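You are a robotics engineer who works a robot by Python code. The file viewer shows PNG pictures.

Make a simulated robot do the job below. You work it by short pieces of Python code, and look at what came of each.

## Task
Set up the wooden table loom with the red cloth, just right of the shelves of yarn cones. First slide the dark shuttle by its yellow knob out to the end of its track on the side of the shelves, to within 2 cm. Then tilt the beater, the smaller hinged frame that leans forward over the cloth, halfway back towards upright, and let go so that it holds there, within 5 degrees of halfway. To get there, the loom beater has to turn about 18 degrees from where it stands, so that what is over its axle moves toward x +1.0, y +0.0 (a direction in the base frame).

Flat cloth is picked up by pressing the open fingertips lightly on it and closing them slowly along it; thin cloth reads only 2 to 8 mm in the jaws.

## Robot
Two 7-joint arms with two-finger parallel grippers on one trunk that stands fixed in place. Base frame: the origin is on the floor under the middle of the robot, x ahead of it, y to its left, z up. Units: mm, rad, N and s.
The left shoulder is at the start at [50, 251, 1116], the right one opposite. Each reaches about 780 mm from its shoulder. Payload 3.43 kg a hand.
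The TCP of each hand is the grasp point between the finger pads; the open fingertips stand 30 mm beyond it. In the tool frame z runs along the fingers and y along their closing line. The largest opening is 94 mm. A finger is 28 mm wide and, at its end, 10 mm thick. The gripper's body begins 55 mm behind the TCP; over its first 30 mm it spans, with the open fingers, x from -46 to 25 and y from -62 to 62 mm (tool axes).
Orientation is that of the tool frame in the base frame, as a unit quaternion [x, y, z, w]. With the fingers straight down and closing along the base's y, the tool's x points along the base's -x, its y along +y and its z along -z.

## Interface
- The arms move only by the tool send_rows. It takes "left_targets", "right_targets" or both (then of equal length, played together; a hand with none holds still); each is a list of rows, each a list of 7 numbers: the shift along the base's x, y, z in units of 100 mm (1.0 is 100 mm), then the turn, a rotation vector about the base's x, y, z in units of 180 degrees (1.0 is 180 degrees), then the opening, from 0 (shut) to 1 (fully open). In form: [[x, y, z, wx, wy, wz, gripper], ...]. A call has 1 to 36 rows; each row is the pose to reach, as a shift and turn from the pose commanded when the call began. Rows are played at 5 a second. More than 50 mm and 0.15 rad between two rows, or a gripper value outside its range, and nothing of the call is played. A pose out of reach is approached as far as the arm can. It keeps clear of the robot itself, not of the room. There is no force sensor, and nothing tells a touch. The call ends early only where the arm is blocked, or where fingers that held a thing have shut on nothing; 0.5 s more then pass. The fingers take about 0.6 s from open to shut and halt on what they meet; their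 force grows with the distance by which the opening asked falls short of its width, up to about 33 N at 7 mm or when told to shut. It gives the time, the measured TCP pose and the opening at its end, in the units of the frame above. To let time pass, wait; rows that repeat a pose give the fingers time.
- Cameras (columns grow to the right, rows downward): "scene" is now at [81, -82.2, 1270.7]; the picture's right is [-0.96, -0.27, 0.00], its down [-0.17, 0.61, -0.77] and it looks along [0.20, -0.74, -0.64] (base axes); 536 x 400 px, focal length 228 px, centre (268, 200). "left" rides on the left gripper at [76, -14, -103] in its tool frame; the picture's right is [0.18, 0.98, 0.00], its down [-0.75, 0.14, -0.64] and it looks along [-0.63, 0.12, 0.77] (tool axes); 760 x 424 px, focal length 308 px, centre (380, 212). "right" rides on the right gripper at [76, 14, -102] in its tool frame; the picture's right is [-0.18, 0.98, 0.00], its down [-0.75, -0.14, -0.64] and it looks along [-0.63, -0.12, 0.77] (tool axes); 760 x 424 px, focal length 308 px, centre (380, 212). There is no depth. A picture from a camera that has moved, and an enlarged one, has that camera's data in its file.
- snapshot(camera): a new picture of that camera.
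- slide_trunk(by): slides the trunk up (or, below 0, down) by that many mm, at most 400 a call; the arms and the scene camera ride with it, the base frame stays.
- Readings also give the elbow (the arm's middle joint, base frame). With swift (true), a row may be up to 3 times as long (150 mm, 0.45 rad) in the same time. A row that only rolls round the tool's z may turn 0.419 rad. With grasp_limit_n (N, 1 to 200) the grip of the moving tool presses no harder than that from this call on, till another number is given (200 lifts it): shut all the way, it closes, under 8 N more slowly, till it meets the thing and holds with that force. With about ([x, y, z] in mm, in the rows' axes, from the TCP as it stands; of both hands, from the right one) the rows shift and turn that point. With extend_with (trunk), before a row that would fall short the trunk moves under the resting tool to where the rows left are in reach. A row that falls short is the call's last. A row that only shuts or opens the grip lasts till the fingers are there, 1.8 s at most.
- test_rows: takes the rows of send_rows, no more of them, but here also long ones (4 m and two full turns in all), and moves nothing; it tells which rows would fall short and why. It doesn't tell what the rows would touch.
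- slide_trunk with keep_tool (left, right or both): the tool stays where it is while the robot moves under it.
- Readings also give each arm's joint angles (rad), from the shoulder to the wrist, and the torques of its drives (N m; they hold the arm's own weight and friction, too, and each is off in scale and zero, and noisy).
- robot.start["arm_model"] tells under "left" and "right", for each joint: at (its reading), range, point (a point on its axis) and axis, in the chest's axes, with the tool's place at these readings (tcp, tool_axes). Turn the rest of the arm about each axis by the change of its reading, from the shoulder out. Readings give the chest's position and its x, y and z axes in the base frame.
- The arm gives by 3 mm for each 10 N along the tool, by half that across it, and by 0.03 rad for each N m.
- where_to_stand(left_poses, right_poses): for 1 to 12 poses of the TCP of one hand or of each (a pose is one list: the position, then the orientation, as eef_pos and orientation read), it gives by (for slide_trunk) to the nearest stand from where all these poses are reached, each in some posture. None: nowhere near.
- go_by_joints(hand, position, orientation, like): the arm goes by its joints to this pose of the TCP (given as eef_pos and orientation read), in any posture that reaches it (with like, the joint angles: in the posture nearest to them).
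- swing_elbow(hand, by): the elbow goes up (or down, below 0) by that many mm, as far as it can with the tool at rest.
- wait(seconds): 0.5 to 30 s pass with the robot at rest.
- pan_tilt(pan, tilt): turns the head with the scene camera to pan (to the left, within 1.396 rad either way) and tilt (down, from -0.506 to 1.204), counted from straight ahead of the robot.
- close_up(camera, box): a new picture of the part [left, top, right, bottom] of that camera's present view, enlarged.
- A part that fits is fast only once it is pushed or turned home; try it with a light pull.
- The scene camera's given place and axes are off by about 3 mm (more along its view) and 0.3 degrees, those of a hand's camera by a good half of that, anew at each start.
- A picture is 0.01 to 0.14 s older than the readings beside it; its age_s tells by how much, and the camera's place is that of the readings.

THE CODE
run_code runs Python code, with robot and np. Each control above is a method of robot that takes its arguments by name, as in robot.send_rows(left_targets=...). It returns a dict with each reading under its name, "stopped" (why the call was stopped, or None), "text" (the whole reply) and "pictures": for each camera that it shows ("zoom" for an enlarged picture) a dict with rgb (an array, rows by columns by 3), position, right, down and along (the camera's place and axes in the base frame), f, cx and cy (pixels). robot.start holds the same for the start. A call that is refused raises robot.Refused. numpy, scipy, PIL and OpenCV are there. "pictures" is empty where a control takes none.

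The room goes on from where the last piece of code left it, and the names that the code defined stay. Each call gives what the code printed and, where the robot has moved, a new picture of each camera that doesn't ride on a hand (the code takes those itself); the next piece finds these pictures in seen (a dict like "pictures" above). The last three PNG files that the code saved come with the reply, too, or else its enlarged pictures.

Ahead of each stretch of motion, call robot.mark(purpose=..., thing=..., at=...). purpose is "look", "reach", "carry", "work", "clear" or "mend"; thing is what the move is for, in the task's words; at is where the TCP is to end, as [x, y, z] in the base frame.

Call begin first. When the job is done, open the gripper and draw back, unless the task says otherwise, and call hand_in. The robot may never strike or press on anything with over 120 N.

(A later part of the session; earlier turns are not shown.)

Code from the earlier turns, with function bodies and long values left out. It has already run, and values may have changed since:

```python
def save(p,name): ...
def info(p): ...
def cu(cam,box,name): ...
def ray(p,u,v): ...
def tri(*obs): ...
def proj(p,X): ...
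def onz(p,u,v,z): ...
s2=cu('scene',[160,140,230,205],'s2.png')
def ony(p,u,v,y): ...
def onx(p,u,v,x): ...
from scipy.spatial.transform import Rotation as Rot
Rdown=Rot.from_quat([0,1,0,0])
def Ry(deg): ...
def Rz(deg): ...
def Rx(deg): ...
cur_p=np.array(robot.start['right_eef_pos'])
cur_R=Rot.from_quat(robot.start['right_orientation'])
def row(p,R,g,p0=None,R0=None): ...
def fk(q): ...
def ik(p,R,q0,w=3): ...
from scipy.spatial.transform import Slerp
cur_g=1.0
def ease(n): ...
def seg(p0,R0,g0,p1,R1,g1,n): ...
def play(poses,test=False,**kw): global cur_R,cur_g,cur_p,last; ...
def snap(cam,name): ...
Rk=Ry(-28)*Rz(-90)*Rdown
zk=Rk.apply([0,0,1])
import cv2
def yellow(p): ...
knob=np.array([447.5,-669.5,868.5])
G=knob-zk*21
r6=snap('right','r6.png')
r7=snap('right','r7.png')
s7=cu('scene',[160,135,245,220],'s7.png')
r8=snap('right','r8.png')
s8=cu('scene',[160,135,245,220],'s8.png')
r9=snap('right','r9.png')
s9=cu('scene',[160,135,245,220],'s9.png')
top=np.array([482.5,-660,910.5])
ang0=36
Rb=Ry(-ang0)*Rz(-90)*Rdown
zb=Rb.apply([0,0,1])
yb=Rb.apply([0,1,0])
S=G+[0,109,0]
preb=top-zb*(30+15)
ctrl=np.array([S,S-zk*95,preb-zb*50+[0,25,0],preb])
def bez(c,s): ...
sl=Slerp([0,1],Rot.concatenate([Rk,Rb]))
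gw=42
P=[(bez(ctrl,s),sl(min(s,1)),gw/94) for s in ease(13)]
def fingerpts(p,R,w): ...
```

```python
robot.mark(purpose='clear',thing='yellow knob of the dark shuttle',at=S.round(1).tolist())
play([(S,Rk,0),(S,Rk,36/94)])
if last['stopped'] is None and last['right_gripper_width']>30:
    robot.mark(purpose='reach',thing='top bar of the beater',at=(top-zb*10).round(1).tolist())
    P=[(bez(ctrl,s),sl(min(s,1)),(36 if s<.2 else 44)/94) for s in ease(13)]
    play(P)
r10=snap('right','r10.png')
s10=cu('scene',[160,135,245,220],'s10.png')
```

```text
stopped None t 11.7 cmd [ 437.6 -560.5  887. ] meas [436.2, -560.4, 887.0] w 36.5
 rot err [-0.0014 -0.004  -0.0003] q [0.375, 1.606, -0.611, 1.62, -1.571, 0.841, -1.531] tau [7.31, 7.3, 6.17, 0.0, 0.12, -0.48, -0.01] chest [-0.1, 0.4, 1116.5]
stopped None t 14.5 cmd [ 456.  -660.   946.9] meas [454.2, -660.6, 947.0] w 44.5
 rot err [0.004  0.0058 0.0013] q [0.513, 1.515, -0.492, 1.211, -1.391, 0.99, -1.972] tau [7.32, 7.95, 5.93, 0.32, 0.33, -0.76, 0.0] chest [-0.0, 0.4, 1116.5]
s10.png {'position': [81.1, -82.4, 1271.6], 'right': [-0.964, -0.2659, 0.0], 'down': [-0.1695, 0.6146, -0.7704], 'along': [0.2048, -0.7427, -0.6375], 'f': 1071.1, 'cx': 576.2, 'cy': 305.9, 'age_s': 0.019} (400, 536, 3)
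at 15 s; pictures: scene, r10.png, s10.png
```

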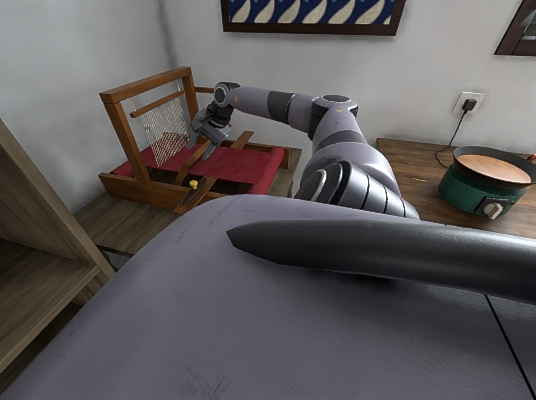

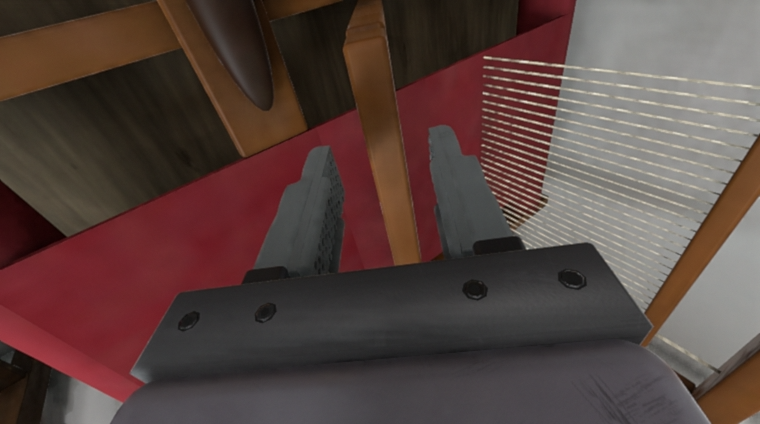

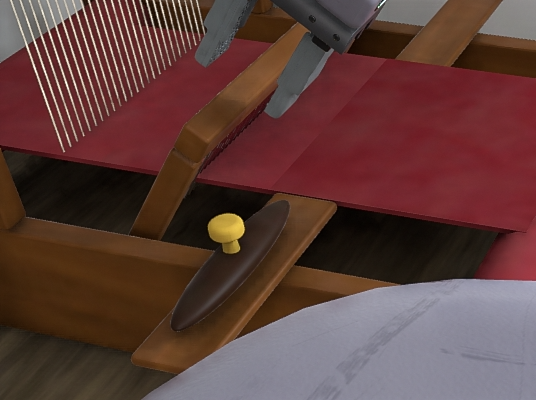

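```python
def onplane(p,u,v,P0,n):
    o,d=ray(p,u,v);return o+d*((P0-o)@n)/(d@n)
for uv in [(343,50),(387,40),(367,150),(404,145),(393,265),(421,262)]:
    X=onplane(r10,*uv,top,zb);print(uv,X.round(1),round((X-top)@yb,1))
print(tri((r10,366,40),(r8,500,250),(r6,522,4)))
r11=cu('right',[300,0,440,90],'r11.png')
s11=cu('scene',[150,150,215,205],'s11.png')
s12=cu('scene',[90,150,200,220],'s12.png')
```

```text
(343, 50) [ 476.  -612.   905.8] -8.1
(387, 40) [ 491.9 -611.7  917.3] 11.6
(367, 150) [ 476.  -661.8  905.8] -8.0
(404, 145) [ 492.3 -662.5  917.6] 12.1
(393, 265) [ 475.1 -757.8  905.1] -9.1
(421, 262) [ 491.8 -758.1  917.3] 11.5
(array([ 482.3, -610.5,  912.8]), [1.9, 0.9, 2.1])
r11.png {'position': [406.7, -583.7, 1040.0], 'right': [0.7991, -0.1846, 0.5723], 'down': [-0.4879, -0.7552, 0.4377], 'along': [0.3515, -0.6289, -0.6935], 'f': 1449.5, 'cx': 427.1, 'cy': 998.8, 'age_s': 0.025} (424, 760, 3)
s11.png {'position': [81.1, -82.4, 1271.6], 'right': [-0.964, -0.2659, 0.0], 'down': [-0.1695, 0.6146, -0.7704], 'along': [0.2048, -0.7427, -0.6375], 'f': 1655.3, 'cx': 889.8, 'cy': 363.6, 'age_s': 0.019} (400, 536, 3)
s12.png {'position': [81.1, -82.4, 1271.6], 'right': [-0.964, -0.2659, 0.0], 'down': [-0.1695, 0.6146, -0.7704], 'along': [0.2048, -0.7427, -0.6375], 'f': 1109.0, 'cx': 867.3, 'cy': 273.1, 'age_s': 0.019} (400, 536, 3)
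at 15 s; pictures: r11.png, s11.png, s12.png
```

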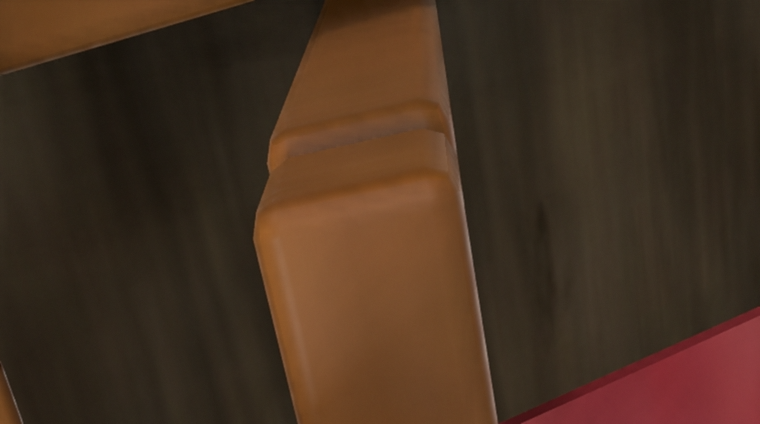

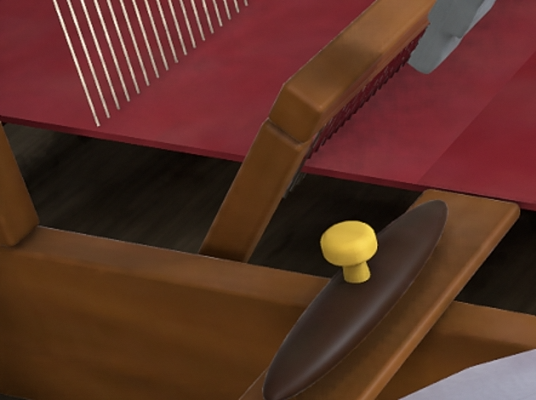

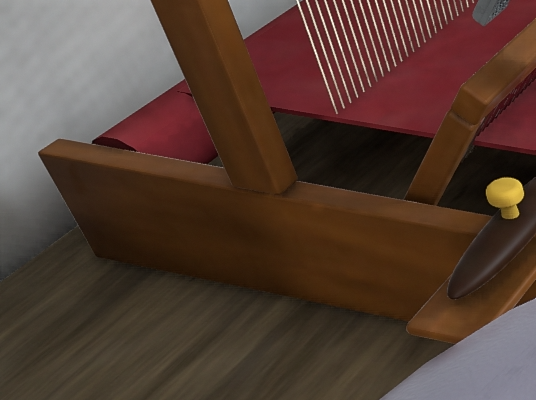

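```python
from scipy.ndimage import map_coordinates,gaussian_filter
def edgefit(p,a,b,hw=6):
    im=np.asarray(p['rgb']).astype(float);g=gaussian_filter(im[...,1],0.8)
    a=np.array(a,float);b=np.array(b,float);t=(b-a)/np.linalg.norm(b-a);n=np.array([-t[1],t[0]])
    pts=[];offs=np.arange(-hw,hw+.01,.1)
    for s in np.linspace(0,1,40):
        c=a+(b-a)*s;xy=c+offs[:,None]*n
        v=map_coordinates(g,[xy[:,1],xy[:,0]],order=3);pts.append(xy[np.argmax(abs(np.gradient(v)))])
    vx,vy,x0,y0=cv2.fitLine(np.array(pts,np.float32),cv2.DIST_L1,0,.01,.01).ravel()
    d=np.array([vx,vy]);c=np.array([x0,y0]);return c+d*((a-c)@d),c+d*((b-c)@d)
def lean(p,a,b,y=-606):
    a,b=edgefit(p,a,b);A=onplane(p,*a,np.array([0,y,0]),np.array([0,1,0]));B=onplane(p,*b,np.array([0,y,0]),np.array([0,1,0]))
    return round(np.degrees(np.arctan2(B[0]-A[0],A[2]-B[2])),2),A.round(1),B.round(1)
L0=lean(s11,(260,130),(201,249));print('leg',L0)
print('castle post',lean(s12,(155,8),(230,180),-576))
top=np.array([483.8,-660,911.5])
Gb=top-zb*10
robot.mark(purpose='reach',thing='top bar of the beater',at=Gb.round(1).tolist())
play(seg(cur_p,cur_R,cur_g,Gb,Rb,cur_g,5)+[(Gb,Rb,0)],grasp_limit_n=20)
r12=snap('right','r12.png')
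s13=cu('scene',[150,125,235,205],'s13.png')
```

```text
leg (np.float64(35.04), array([ 510.1, -606. ,  891.8]), array([ 561.4, -606. ,  818.6]))
castle post (np.float64(0.2), array([ 675.7, -576. ,  959.9]), array([ 676.2, -576. ,  830.7]))
stopped None t 17.5 cmd [ 477.9 -660.   919.6] meas [476.8, -661.2, 919.6] w 20.0
 rot err [-0.0063  0.009  -0.0035] q [0.602, 1.37, -0.497, 1.115, -1.538, 1.023, -1.986] tau [10.01, 7.37, 6.16, 1.41, 0.49, -1.26, 0.02] chest [-0.1, 0.3, 1116.5]
s13.png {'position': [81.1, -82.5, 1271.6], 'right': [-0.964, -0.2658, 0.0], 'down': [-0.1695, 0.6147, -0.7704], 'along': [0.2048, -0.7427, -0.6376], 'f': 1138.0, 'cx': 645.5, 'cy': 375.0, 'age_s': 0.022} (400, 536, 3)
at 18 s; pictures: scene, r12.png, s13.png
```

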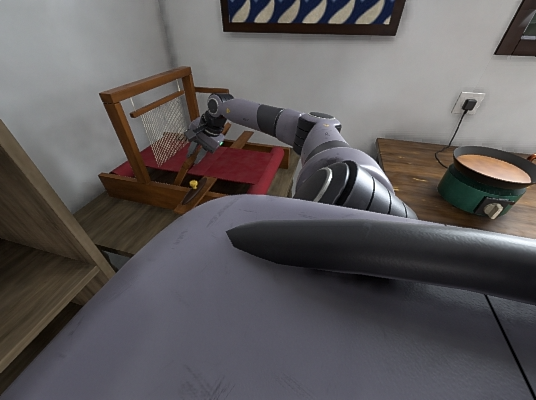

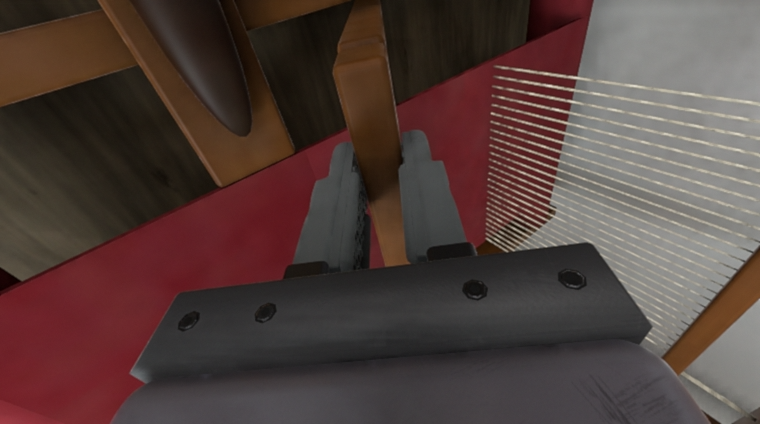

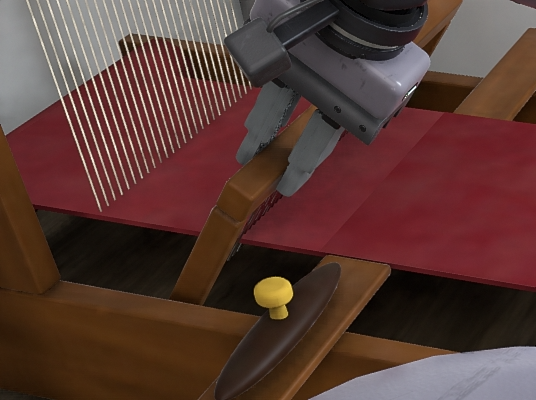

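```python
Rr=178
axle=top+Rr*np.array([np.sin(np.radians(35)),0,-np.cos(np.radians(35))]);print(axle)
def arc(p,R,ax,deg,n): return [(ax+Ry(deg*s).apply(p-ax),Ry(deg*s)*R,0) for s in ease(n)]
P=arc(cur_p,cur_R,axle,17.5,11)
t=robot.test_rows(right_targets=[row(*x) for x in P]);print(t['text'])
if 'every row' in t['text']:
    robot.mark(purpose='work',thing='beater, tilted halfway back towards upright',at=P[-1][0].round(1).tolist())
    play(P)
    r13=snap('right','r13.png')
    s14=cu('scene',[150,125,235,205],'s14.png')
    s15=cu('scene',[150,140,215,195],'s15.png')
```

```text
[ 585.89660567 -660.          765.69093612]
every row is in reach
stopped None t 20.0 cmd [ 529.2 -660.   944.9] meas [527.1, -660.1, 946.9] w 19.6
 rot err [ 0.0042 -0.0111  0.0007] q [1.421, 0.897, -0.738, 0.335, -2.079, 1.435, -2.222] tau [13.68, -0.11, 1.52, 3.39, 0.23, -0.47, -0.08] chest [-0.4, 0.4, 1116.5]
s14.png {'position': [80.7, -82.3, 1271.7], 'right': [-0.964, -0.2659, -0.0004], 'down': [-0.1692, 0.6145, -0.7705], 'along': [0.2051, -0.7427, -0.6374], 'f': 1138.0, 'cx': 645.5, 'cy': 375.0, 'age_s': 0.024} (400, 536, 3)
s15.png {'position': [80.7, -82.3, 1271.7], 'right': [-0.964, -0.2659, -0.0004], 'down': [-0.1692, 0.6145, -0.7705], 'along': [0.2051, -0.7427, -0.6374], 'f': 1655.3, 'cx': 889.8, 'cy': 436.4, 'age_s': 0.024} (400, 536, 3)
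at 20 s; pictures: scene, r13.png, s14.png, s15.png
```

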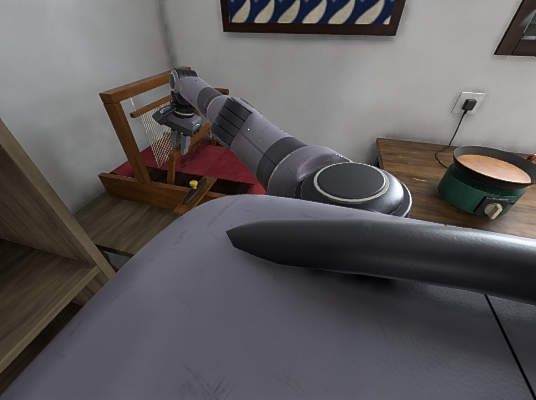

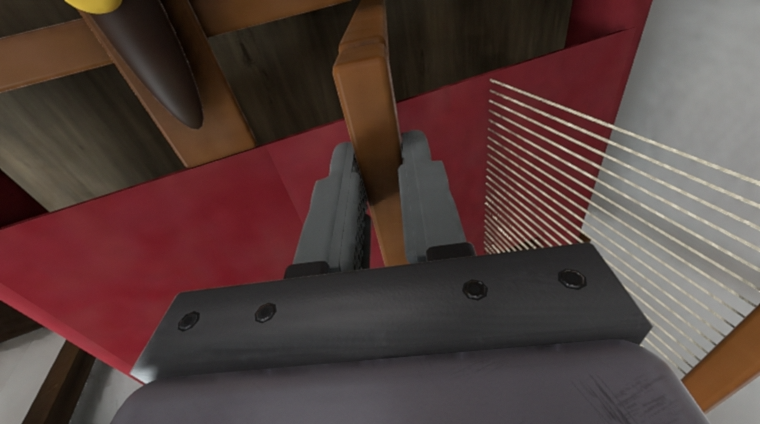

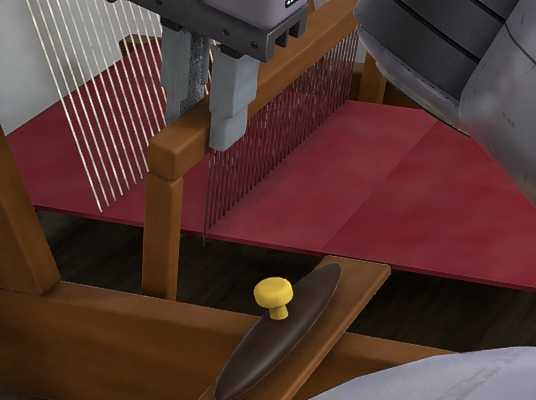

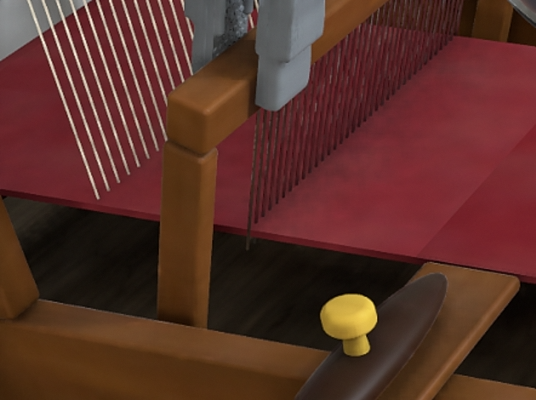

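```python
print('now left edge',lean(s15,(163,150),(157,313)),'right edge',lean(s15,(217,158),(207,322),-620))
print('start right edge',lean(s11,(303,160),(249,257),-620), L0)
print(last['right_elbow'])
```

```text
now left edge (np.float64(19.47), array([ 551.7, -606. ,  911.2]), array([ 584.3, -606. ,  819. ])) right edge (np.float64(19.48), array([ 536.4, -620. ,  901.8]), array([ 570. , -620. ,  806.8]))
start right edge (np.float64(35.36), array([ 502.7, -620. ,  868.7]), array([ 547. , -620. ,  806.3])) (np.float64(35.04), array([ 510.1, -606. ,  891.8]), array([ 561.4, -606. ,  818.6]))
[245.2, -474.9, 1102.1]
at 20 s; pictures: none, as the robot has not moved
```

```python
E=cur_p+np.array([6.0,0,3.5]);RE=Ry(0.5)*cur_R
P=seg(cur_p,cur_R,0,E,RE,0,3)
t=robot.test_rows(right_targets=[row(*x) for x in P]);print(t['text'])
if 'every row' in t['text']:
    robot.mark(purpose='work',thing='beater, tilted halfway back towards upright',at=E.round(1).tolist())
    play(P)
    s16=cu('scene',[150,140,215,195],'s16.png')
```

```text
right hand would fall short: row 3 (row 3: the arm is stretched; short by 3.0 mm and 0.0 rad; no clear posture reaches the last pose from here; it does with the tool turned by [-0.175, -0.192, -0.052] rad about the base axes; with extend_with the robot looks for a place from which the rows are in reach)
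at 20 s; pictures: scene
```

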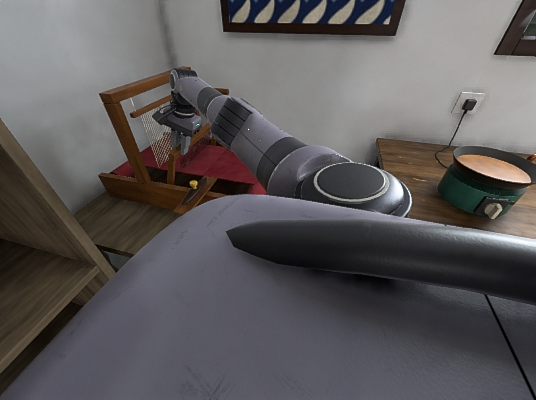

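```python
RE=Rot.from_rotvec(cur_R.apply([0,1,0])*np.radians(-2))*cur_R
E=cur_p+np.array([6.0,0.7,3.5])
P=seg(cur_p,cur_R,0,E,RE,0,3)
t=robot.test_rows(right_targets=[row(*x) for x in P]);print(t['text'])
if 'every row' in t['text']:
    robot.mark(purpose='work',thing='beater, tilted halfway back towards upright',at=E.round(1).tolist())
    play(P)
    s16=cu('scene',[150,140,215,195],'s16.png')
```

```text
every row is in reach
stopped None t 21.1 cmd [ 535.2 -659.3  948.4] meas [532.6, -659.4, 947.5] w 19.7
 rot err [0.0003 0.0105 0.0013] q [1.44, 0.876, -0.766, 0.323, -2.112, 1.424, -2.201] tau [15.81, -0.35, 2.05, 4.29, 0.71, -1.25, -0.13] chest [-0.2, 0.3, 1116.5]
s16.png {'position': [80.9, -82.5, 1271.6], 'right': [-0.964, -0.2658, -0.0002], 'down': [-0.1693, 0.6147, -0.7704], 'along': [0.2049, -0.7426, -0.6376], 'f': 1655.3, 'cx': 889.8, 'cy': 436.4, 'age_s': 0.041} (400, 536, 3)
at 21 s; pictures: scene, s16.png
```

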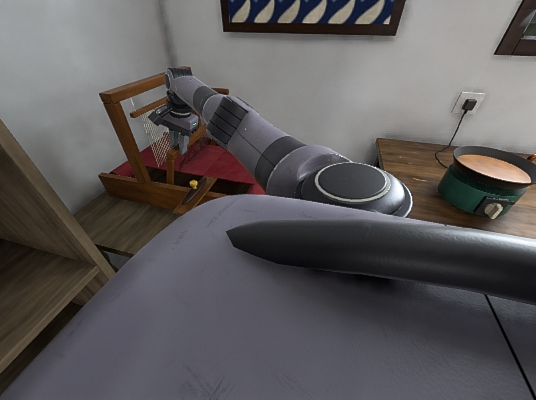

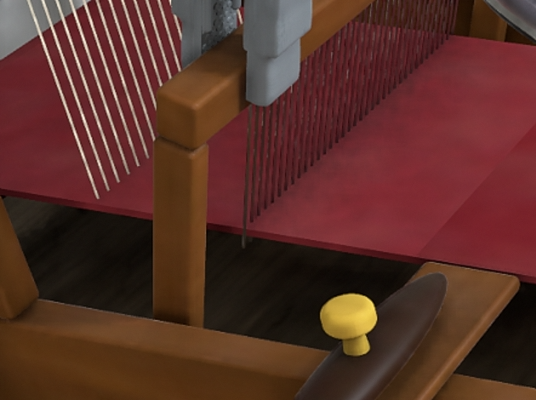

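```python
a=lean(s16,(154,148),(153,312));b=lean(s16,(208,155),(203,320),-620);print(a,b)
zt=cur_R.apply([0,0,1])
Fp=np.array([450,-595,1050.]);RF=Ry(-24)*Rz(-90)*Rdown
c=np.array([cur_p,cur_p-zt*80,Fp+[30,-30,-10],Fp]);sl=Slerp([0,1],Rot.concatenate([cur_R,RF]))
P=[(cur_p,cur_R,50/94)]+[(bez(c,s),sl(min(s,1)),50/94) for s in ease(11)]
t=robot.test_rows(right_targets=[row(*x) for x in P]);print(t['text'])
if abs(a[0]-17.6)<1.5 and 'every row' in t['text']:
    robot.mark(purpose='clear',thing='beater',at=Fp.tolist())
    play(P)
    s17=cu('scene',[150,140,215,195],'s17.png')
    s18=cu('scene',[90,50,310,220],'s18.png')
    r14=snap('right','r14.png')
```

```text
(np.float64(17.97), array([ 556.3, -606. ,  911.3]), array([ 586.2, -606. ,  819. ])) (np.float64(18.09), array([ 540.5, -620. ,  902.5]), array([ 571.6, -620. ,  807.5]))
every row is in reach
stopped None t 24.2 cmd [ 450. -595. 1050.] meas [448.8, -595.3, 1050.5] w 49.9
 rot err [-0.006  -0.0014 -0.0056] q [1.065, 1.375, -0.564, 1.347, -1.751, 1.621, -1.686] tau [8.72, 3.64, 5.17, 1.26, 0.14, -0.37, 0.01] chest [-0.2, 0.5, 1116.6]
s17.png {'position': [80.9, -82.2, 1271.7], 'right': [-0.964, -0.2659, -0.0001], 'down': [-0.1694, 0.6144, -0.7706], 'along': [0.2049, -0.7428, -0.6373], 'f': 1655.3, 'cx': 889.8, 'cy': 436.4, 'age_s': 0.027} (400, 536, 3)
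s18.png {'position': [80.9, -82.2, 1271.7], 'right': [-0.964, -0.2659, -0.0001], 'down': [-0.1694, 0.6144, -0.7706], 'along': [0.2049, -0.7428, -0.6373], 'f': 535.5, 'cx': 428.0, 'cy': 352.9, 'age_s': 0.027} (400, 536, 3)
at 24 s; pictures: scene, s17.png, s18.png, r14.png
```

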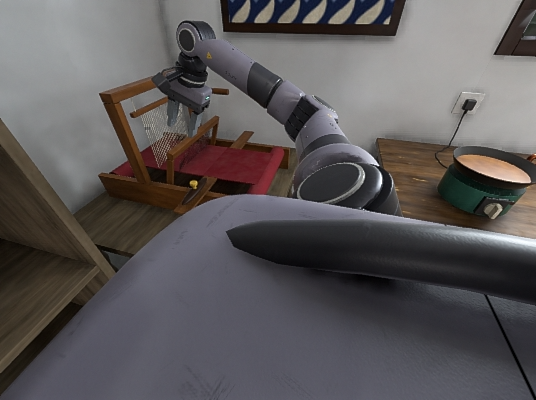

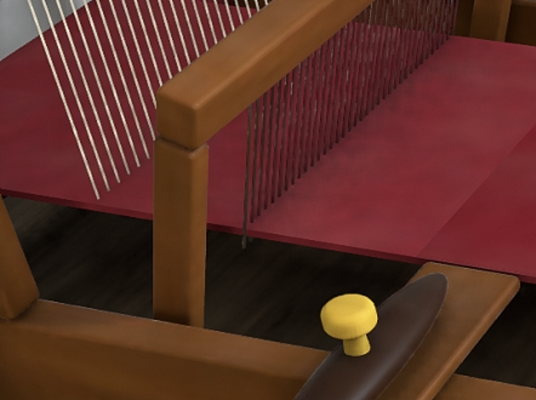

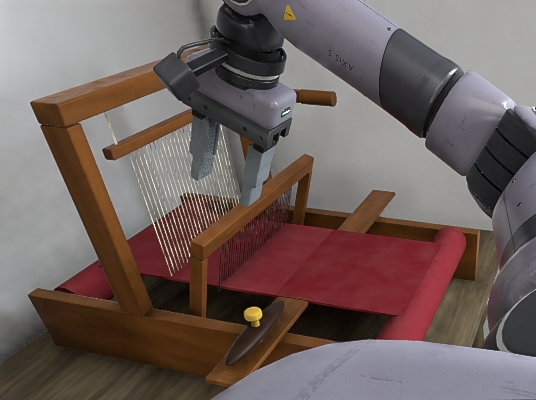

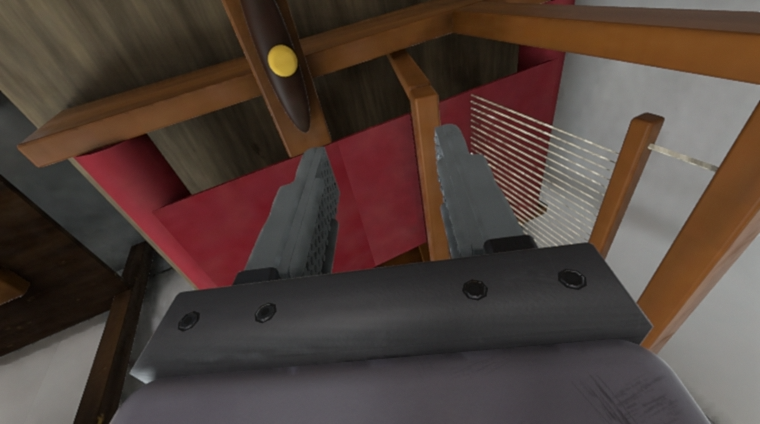

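```python
print(lean(s17,(154,148),(153,312)))
robot.wait(seconds=2)
s19=cu('scene',[150,140,215,195],'s19.png');print(lean(s19,(154,148),(153,312)))
s20=cu('scene',[160,135,245,220],'s20.png');print(yellow(s10),yellow(s20))
```

```text
(np.float64(17.91), array([ 556.5, -606. ,  911.4]), array([ 586.3, -606. ,  819.1]))
s19.png {'position': [81.0, -82.2, 1271.7], 'right': [-0.964, -0.2659, 0.0], 'down': [-0.1695, 0.6144, -0.7705], 'along': [0.2049, -0.7428, -0.6374], 'f': 1655.3, 'cx': 889.8, 'cy': 436.4, 'age_s': 0.029} (400, 536, 3)
(np.float64(17.86), array([ 556.7, -606. ,  911.3]), array([ 586.4, -606. ,  819. ]))
s20.png {'position': [81.0, -82.2, 1271.7], 'right': [-0.964, -0.2659, 0.0], 'down': [-0.1695, 0.6144, -0.7705], 'along': [0.2049, -0.7428, -0.6374], 'f': 1071.1, 'cx': 576.2, 'cy': 305.9, 'age_s': 0.029} (400, 536, 3)
(array([226.3, 231.3]), array([208, 215,  36,  39, 936], dtype=int32)) (array([226.3, 231.2]), array([208, 214,  35,  40, 934], dtype=int32))
at 26 s; pictures: scene, s19.png, s20.png
```

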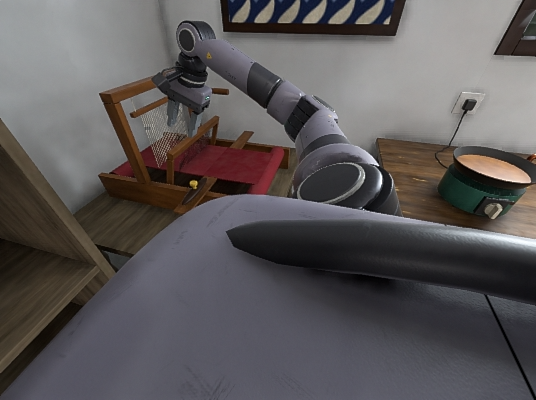

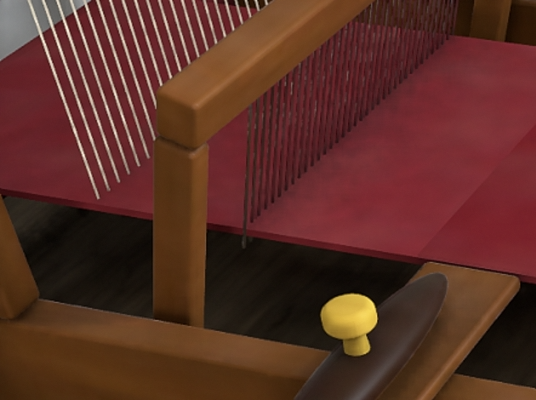

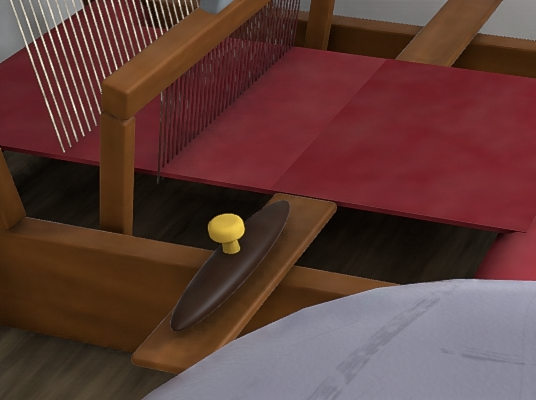

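Request:
hand_in()

```text
Handed in.
```

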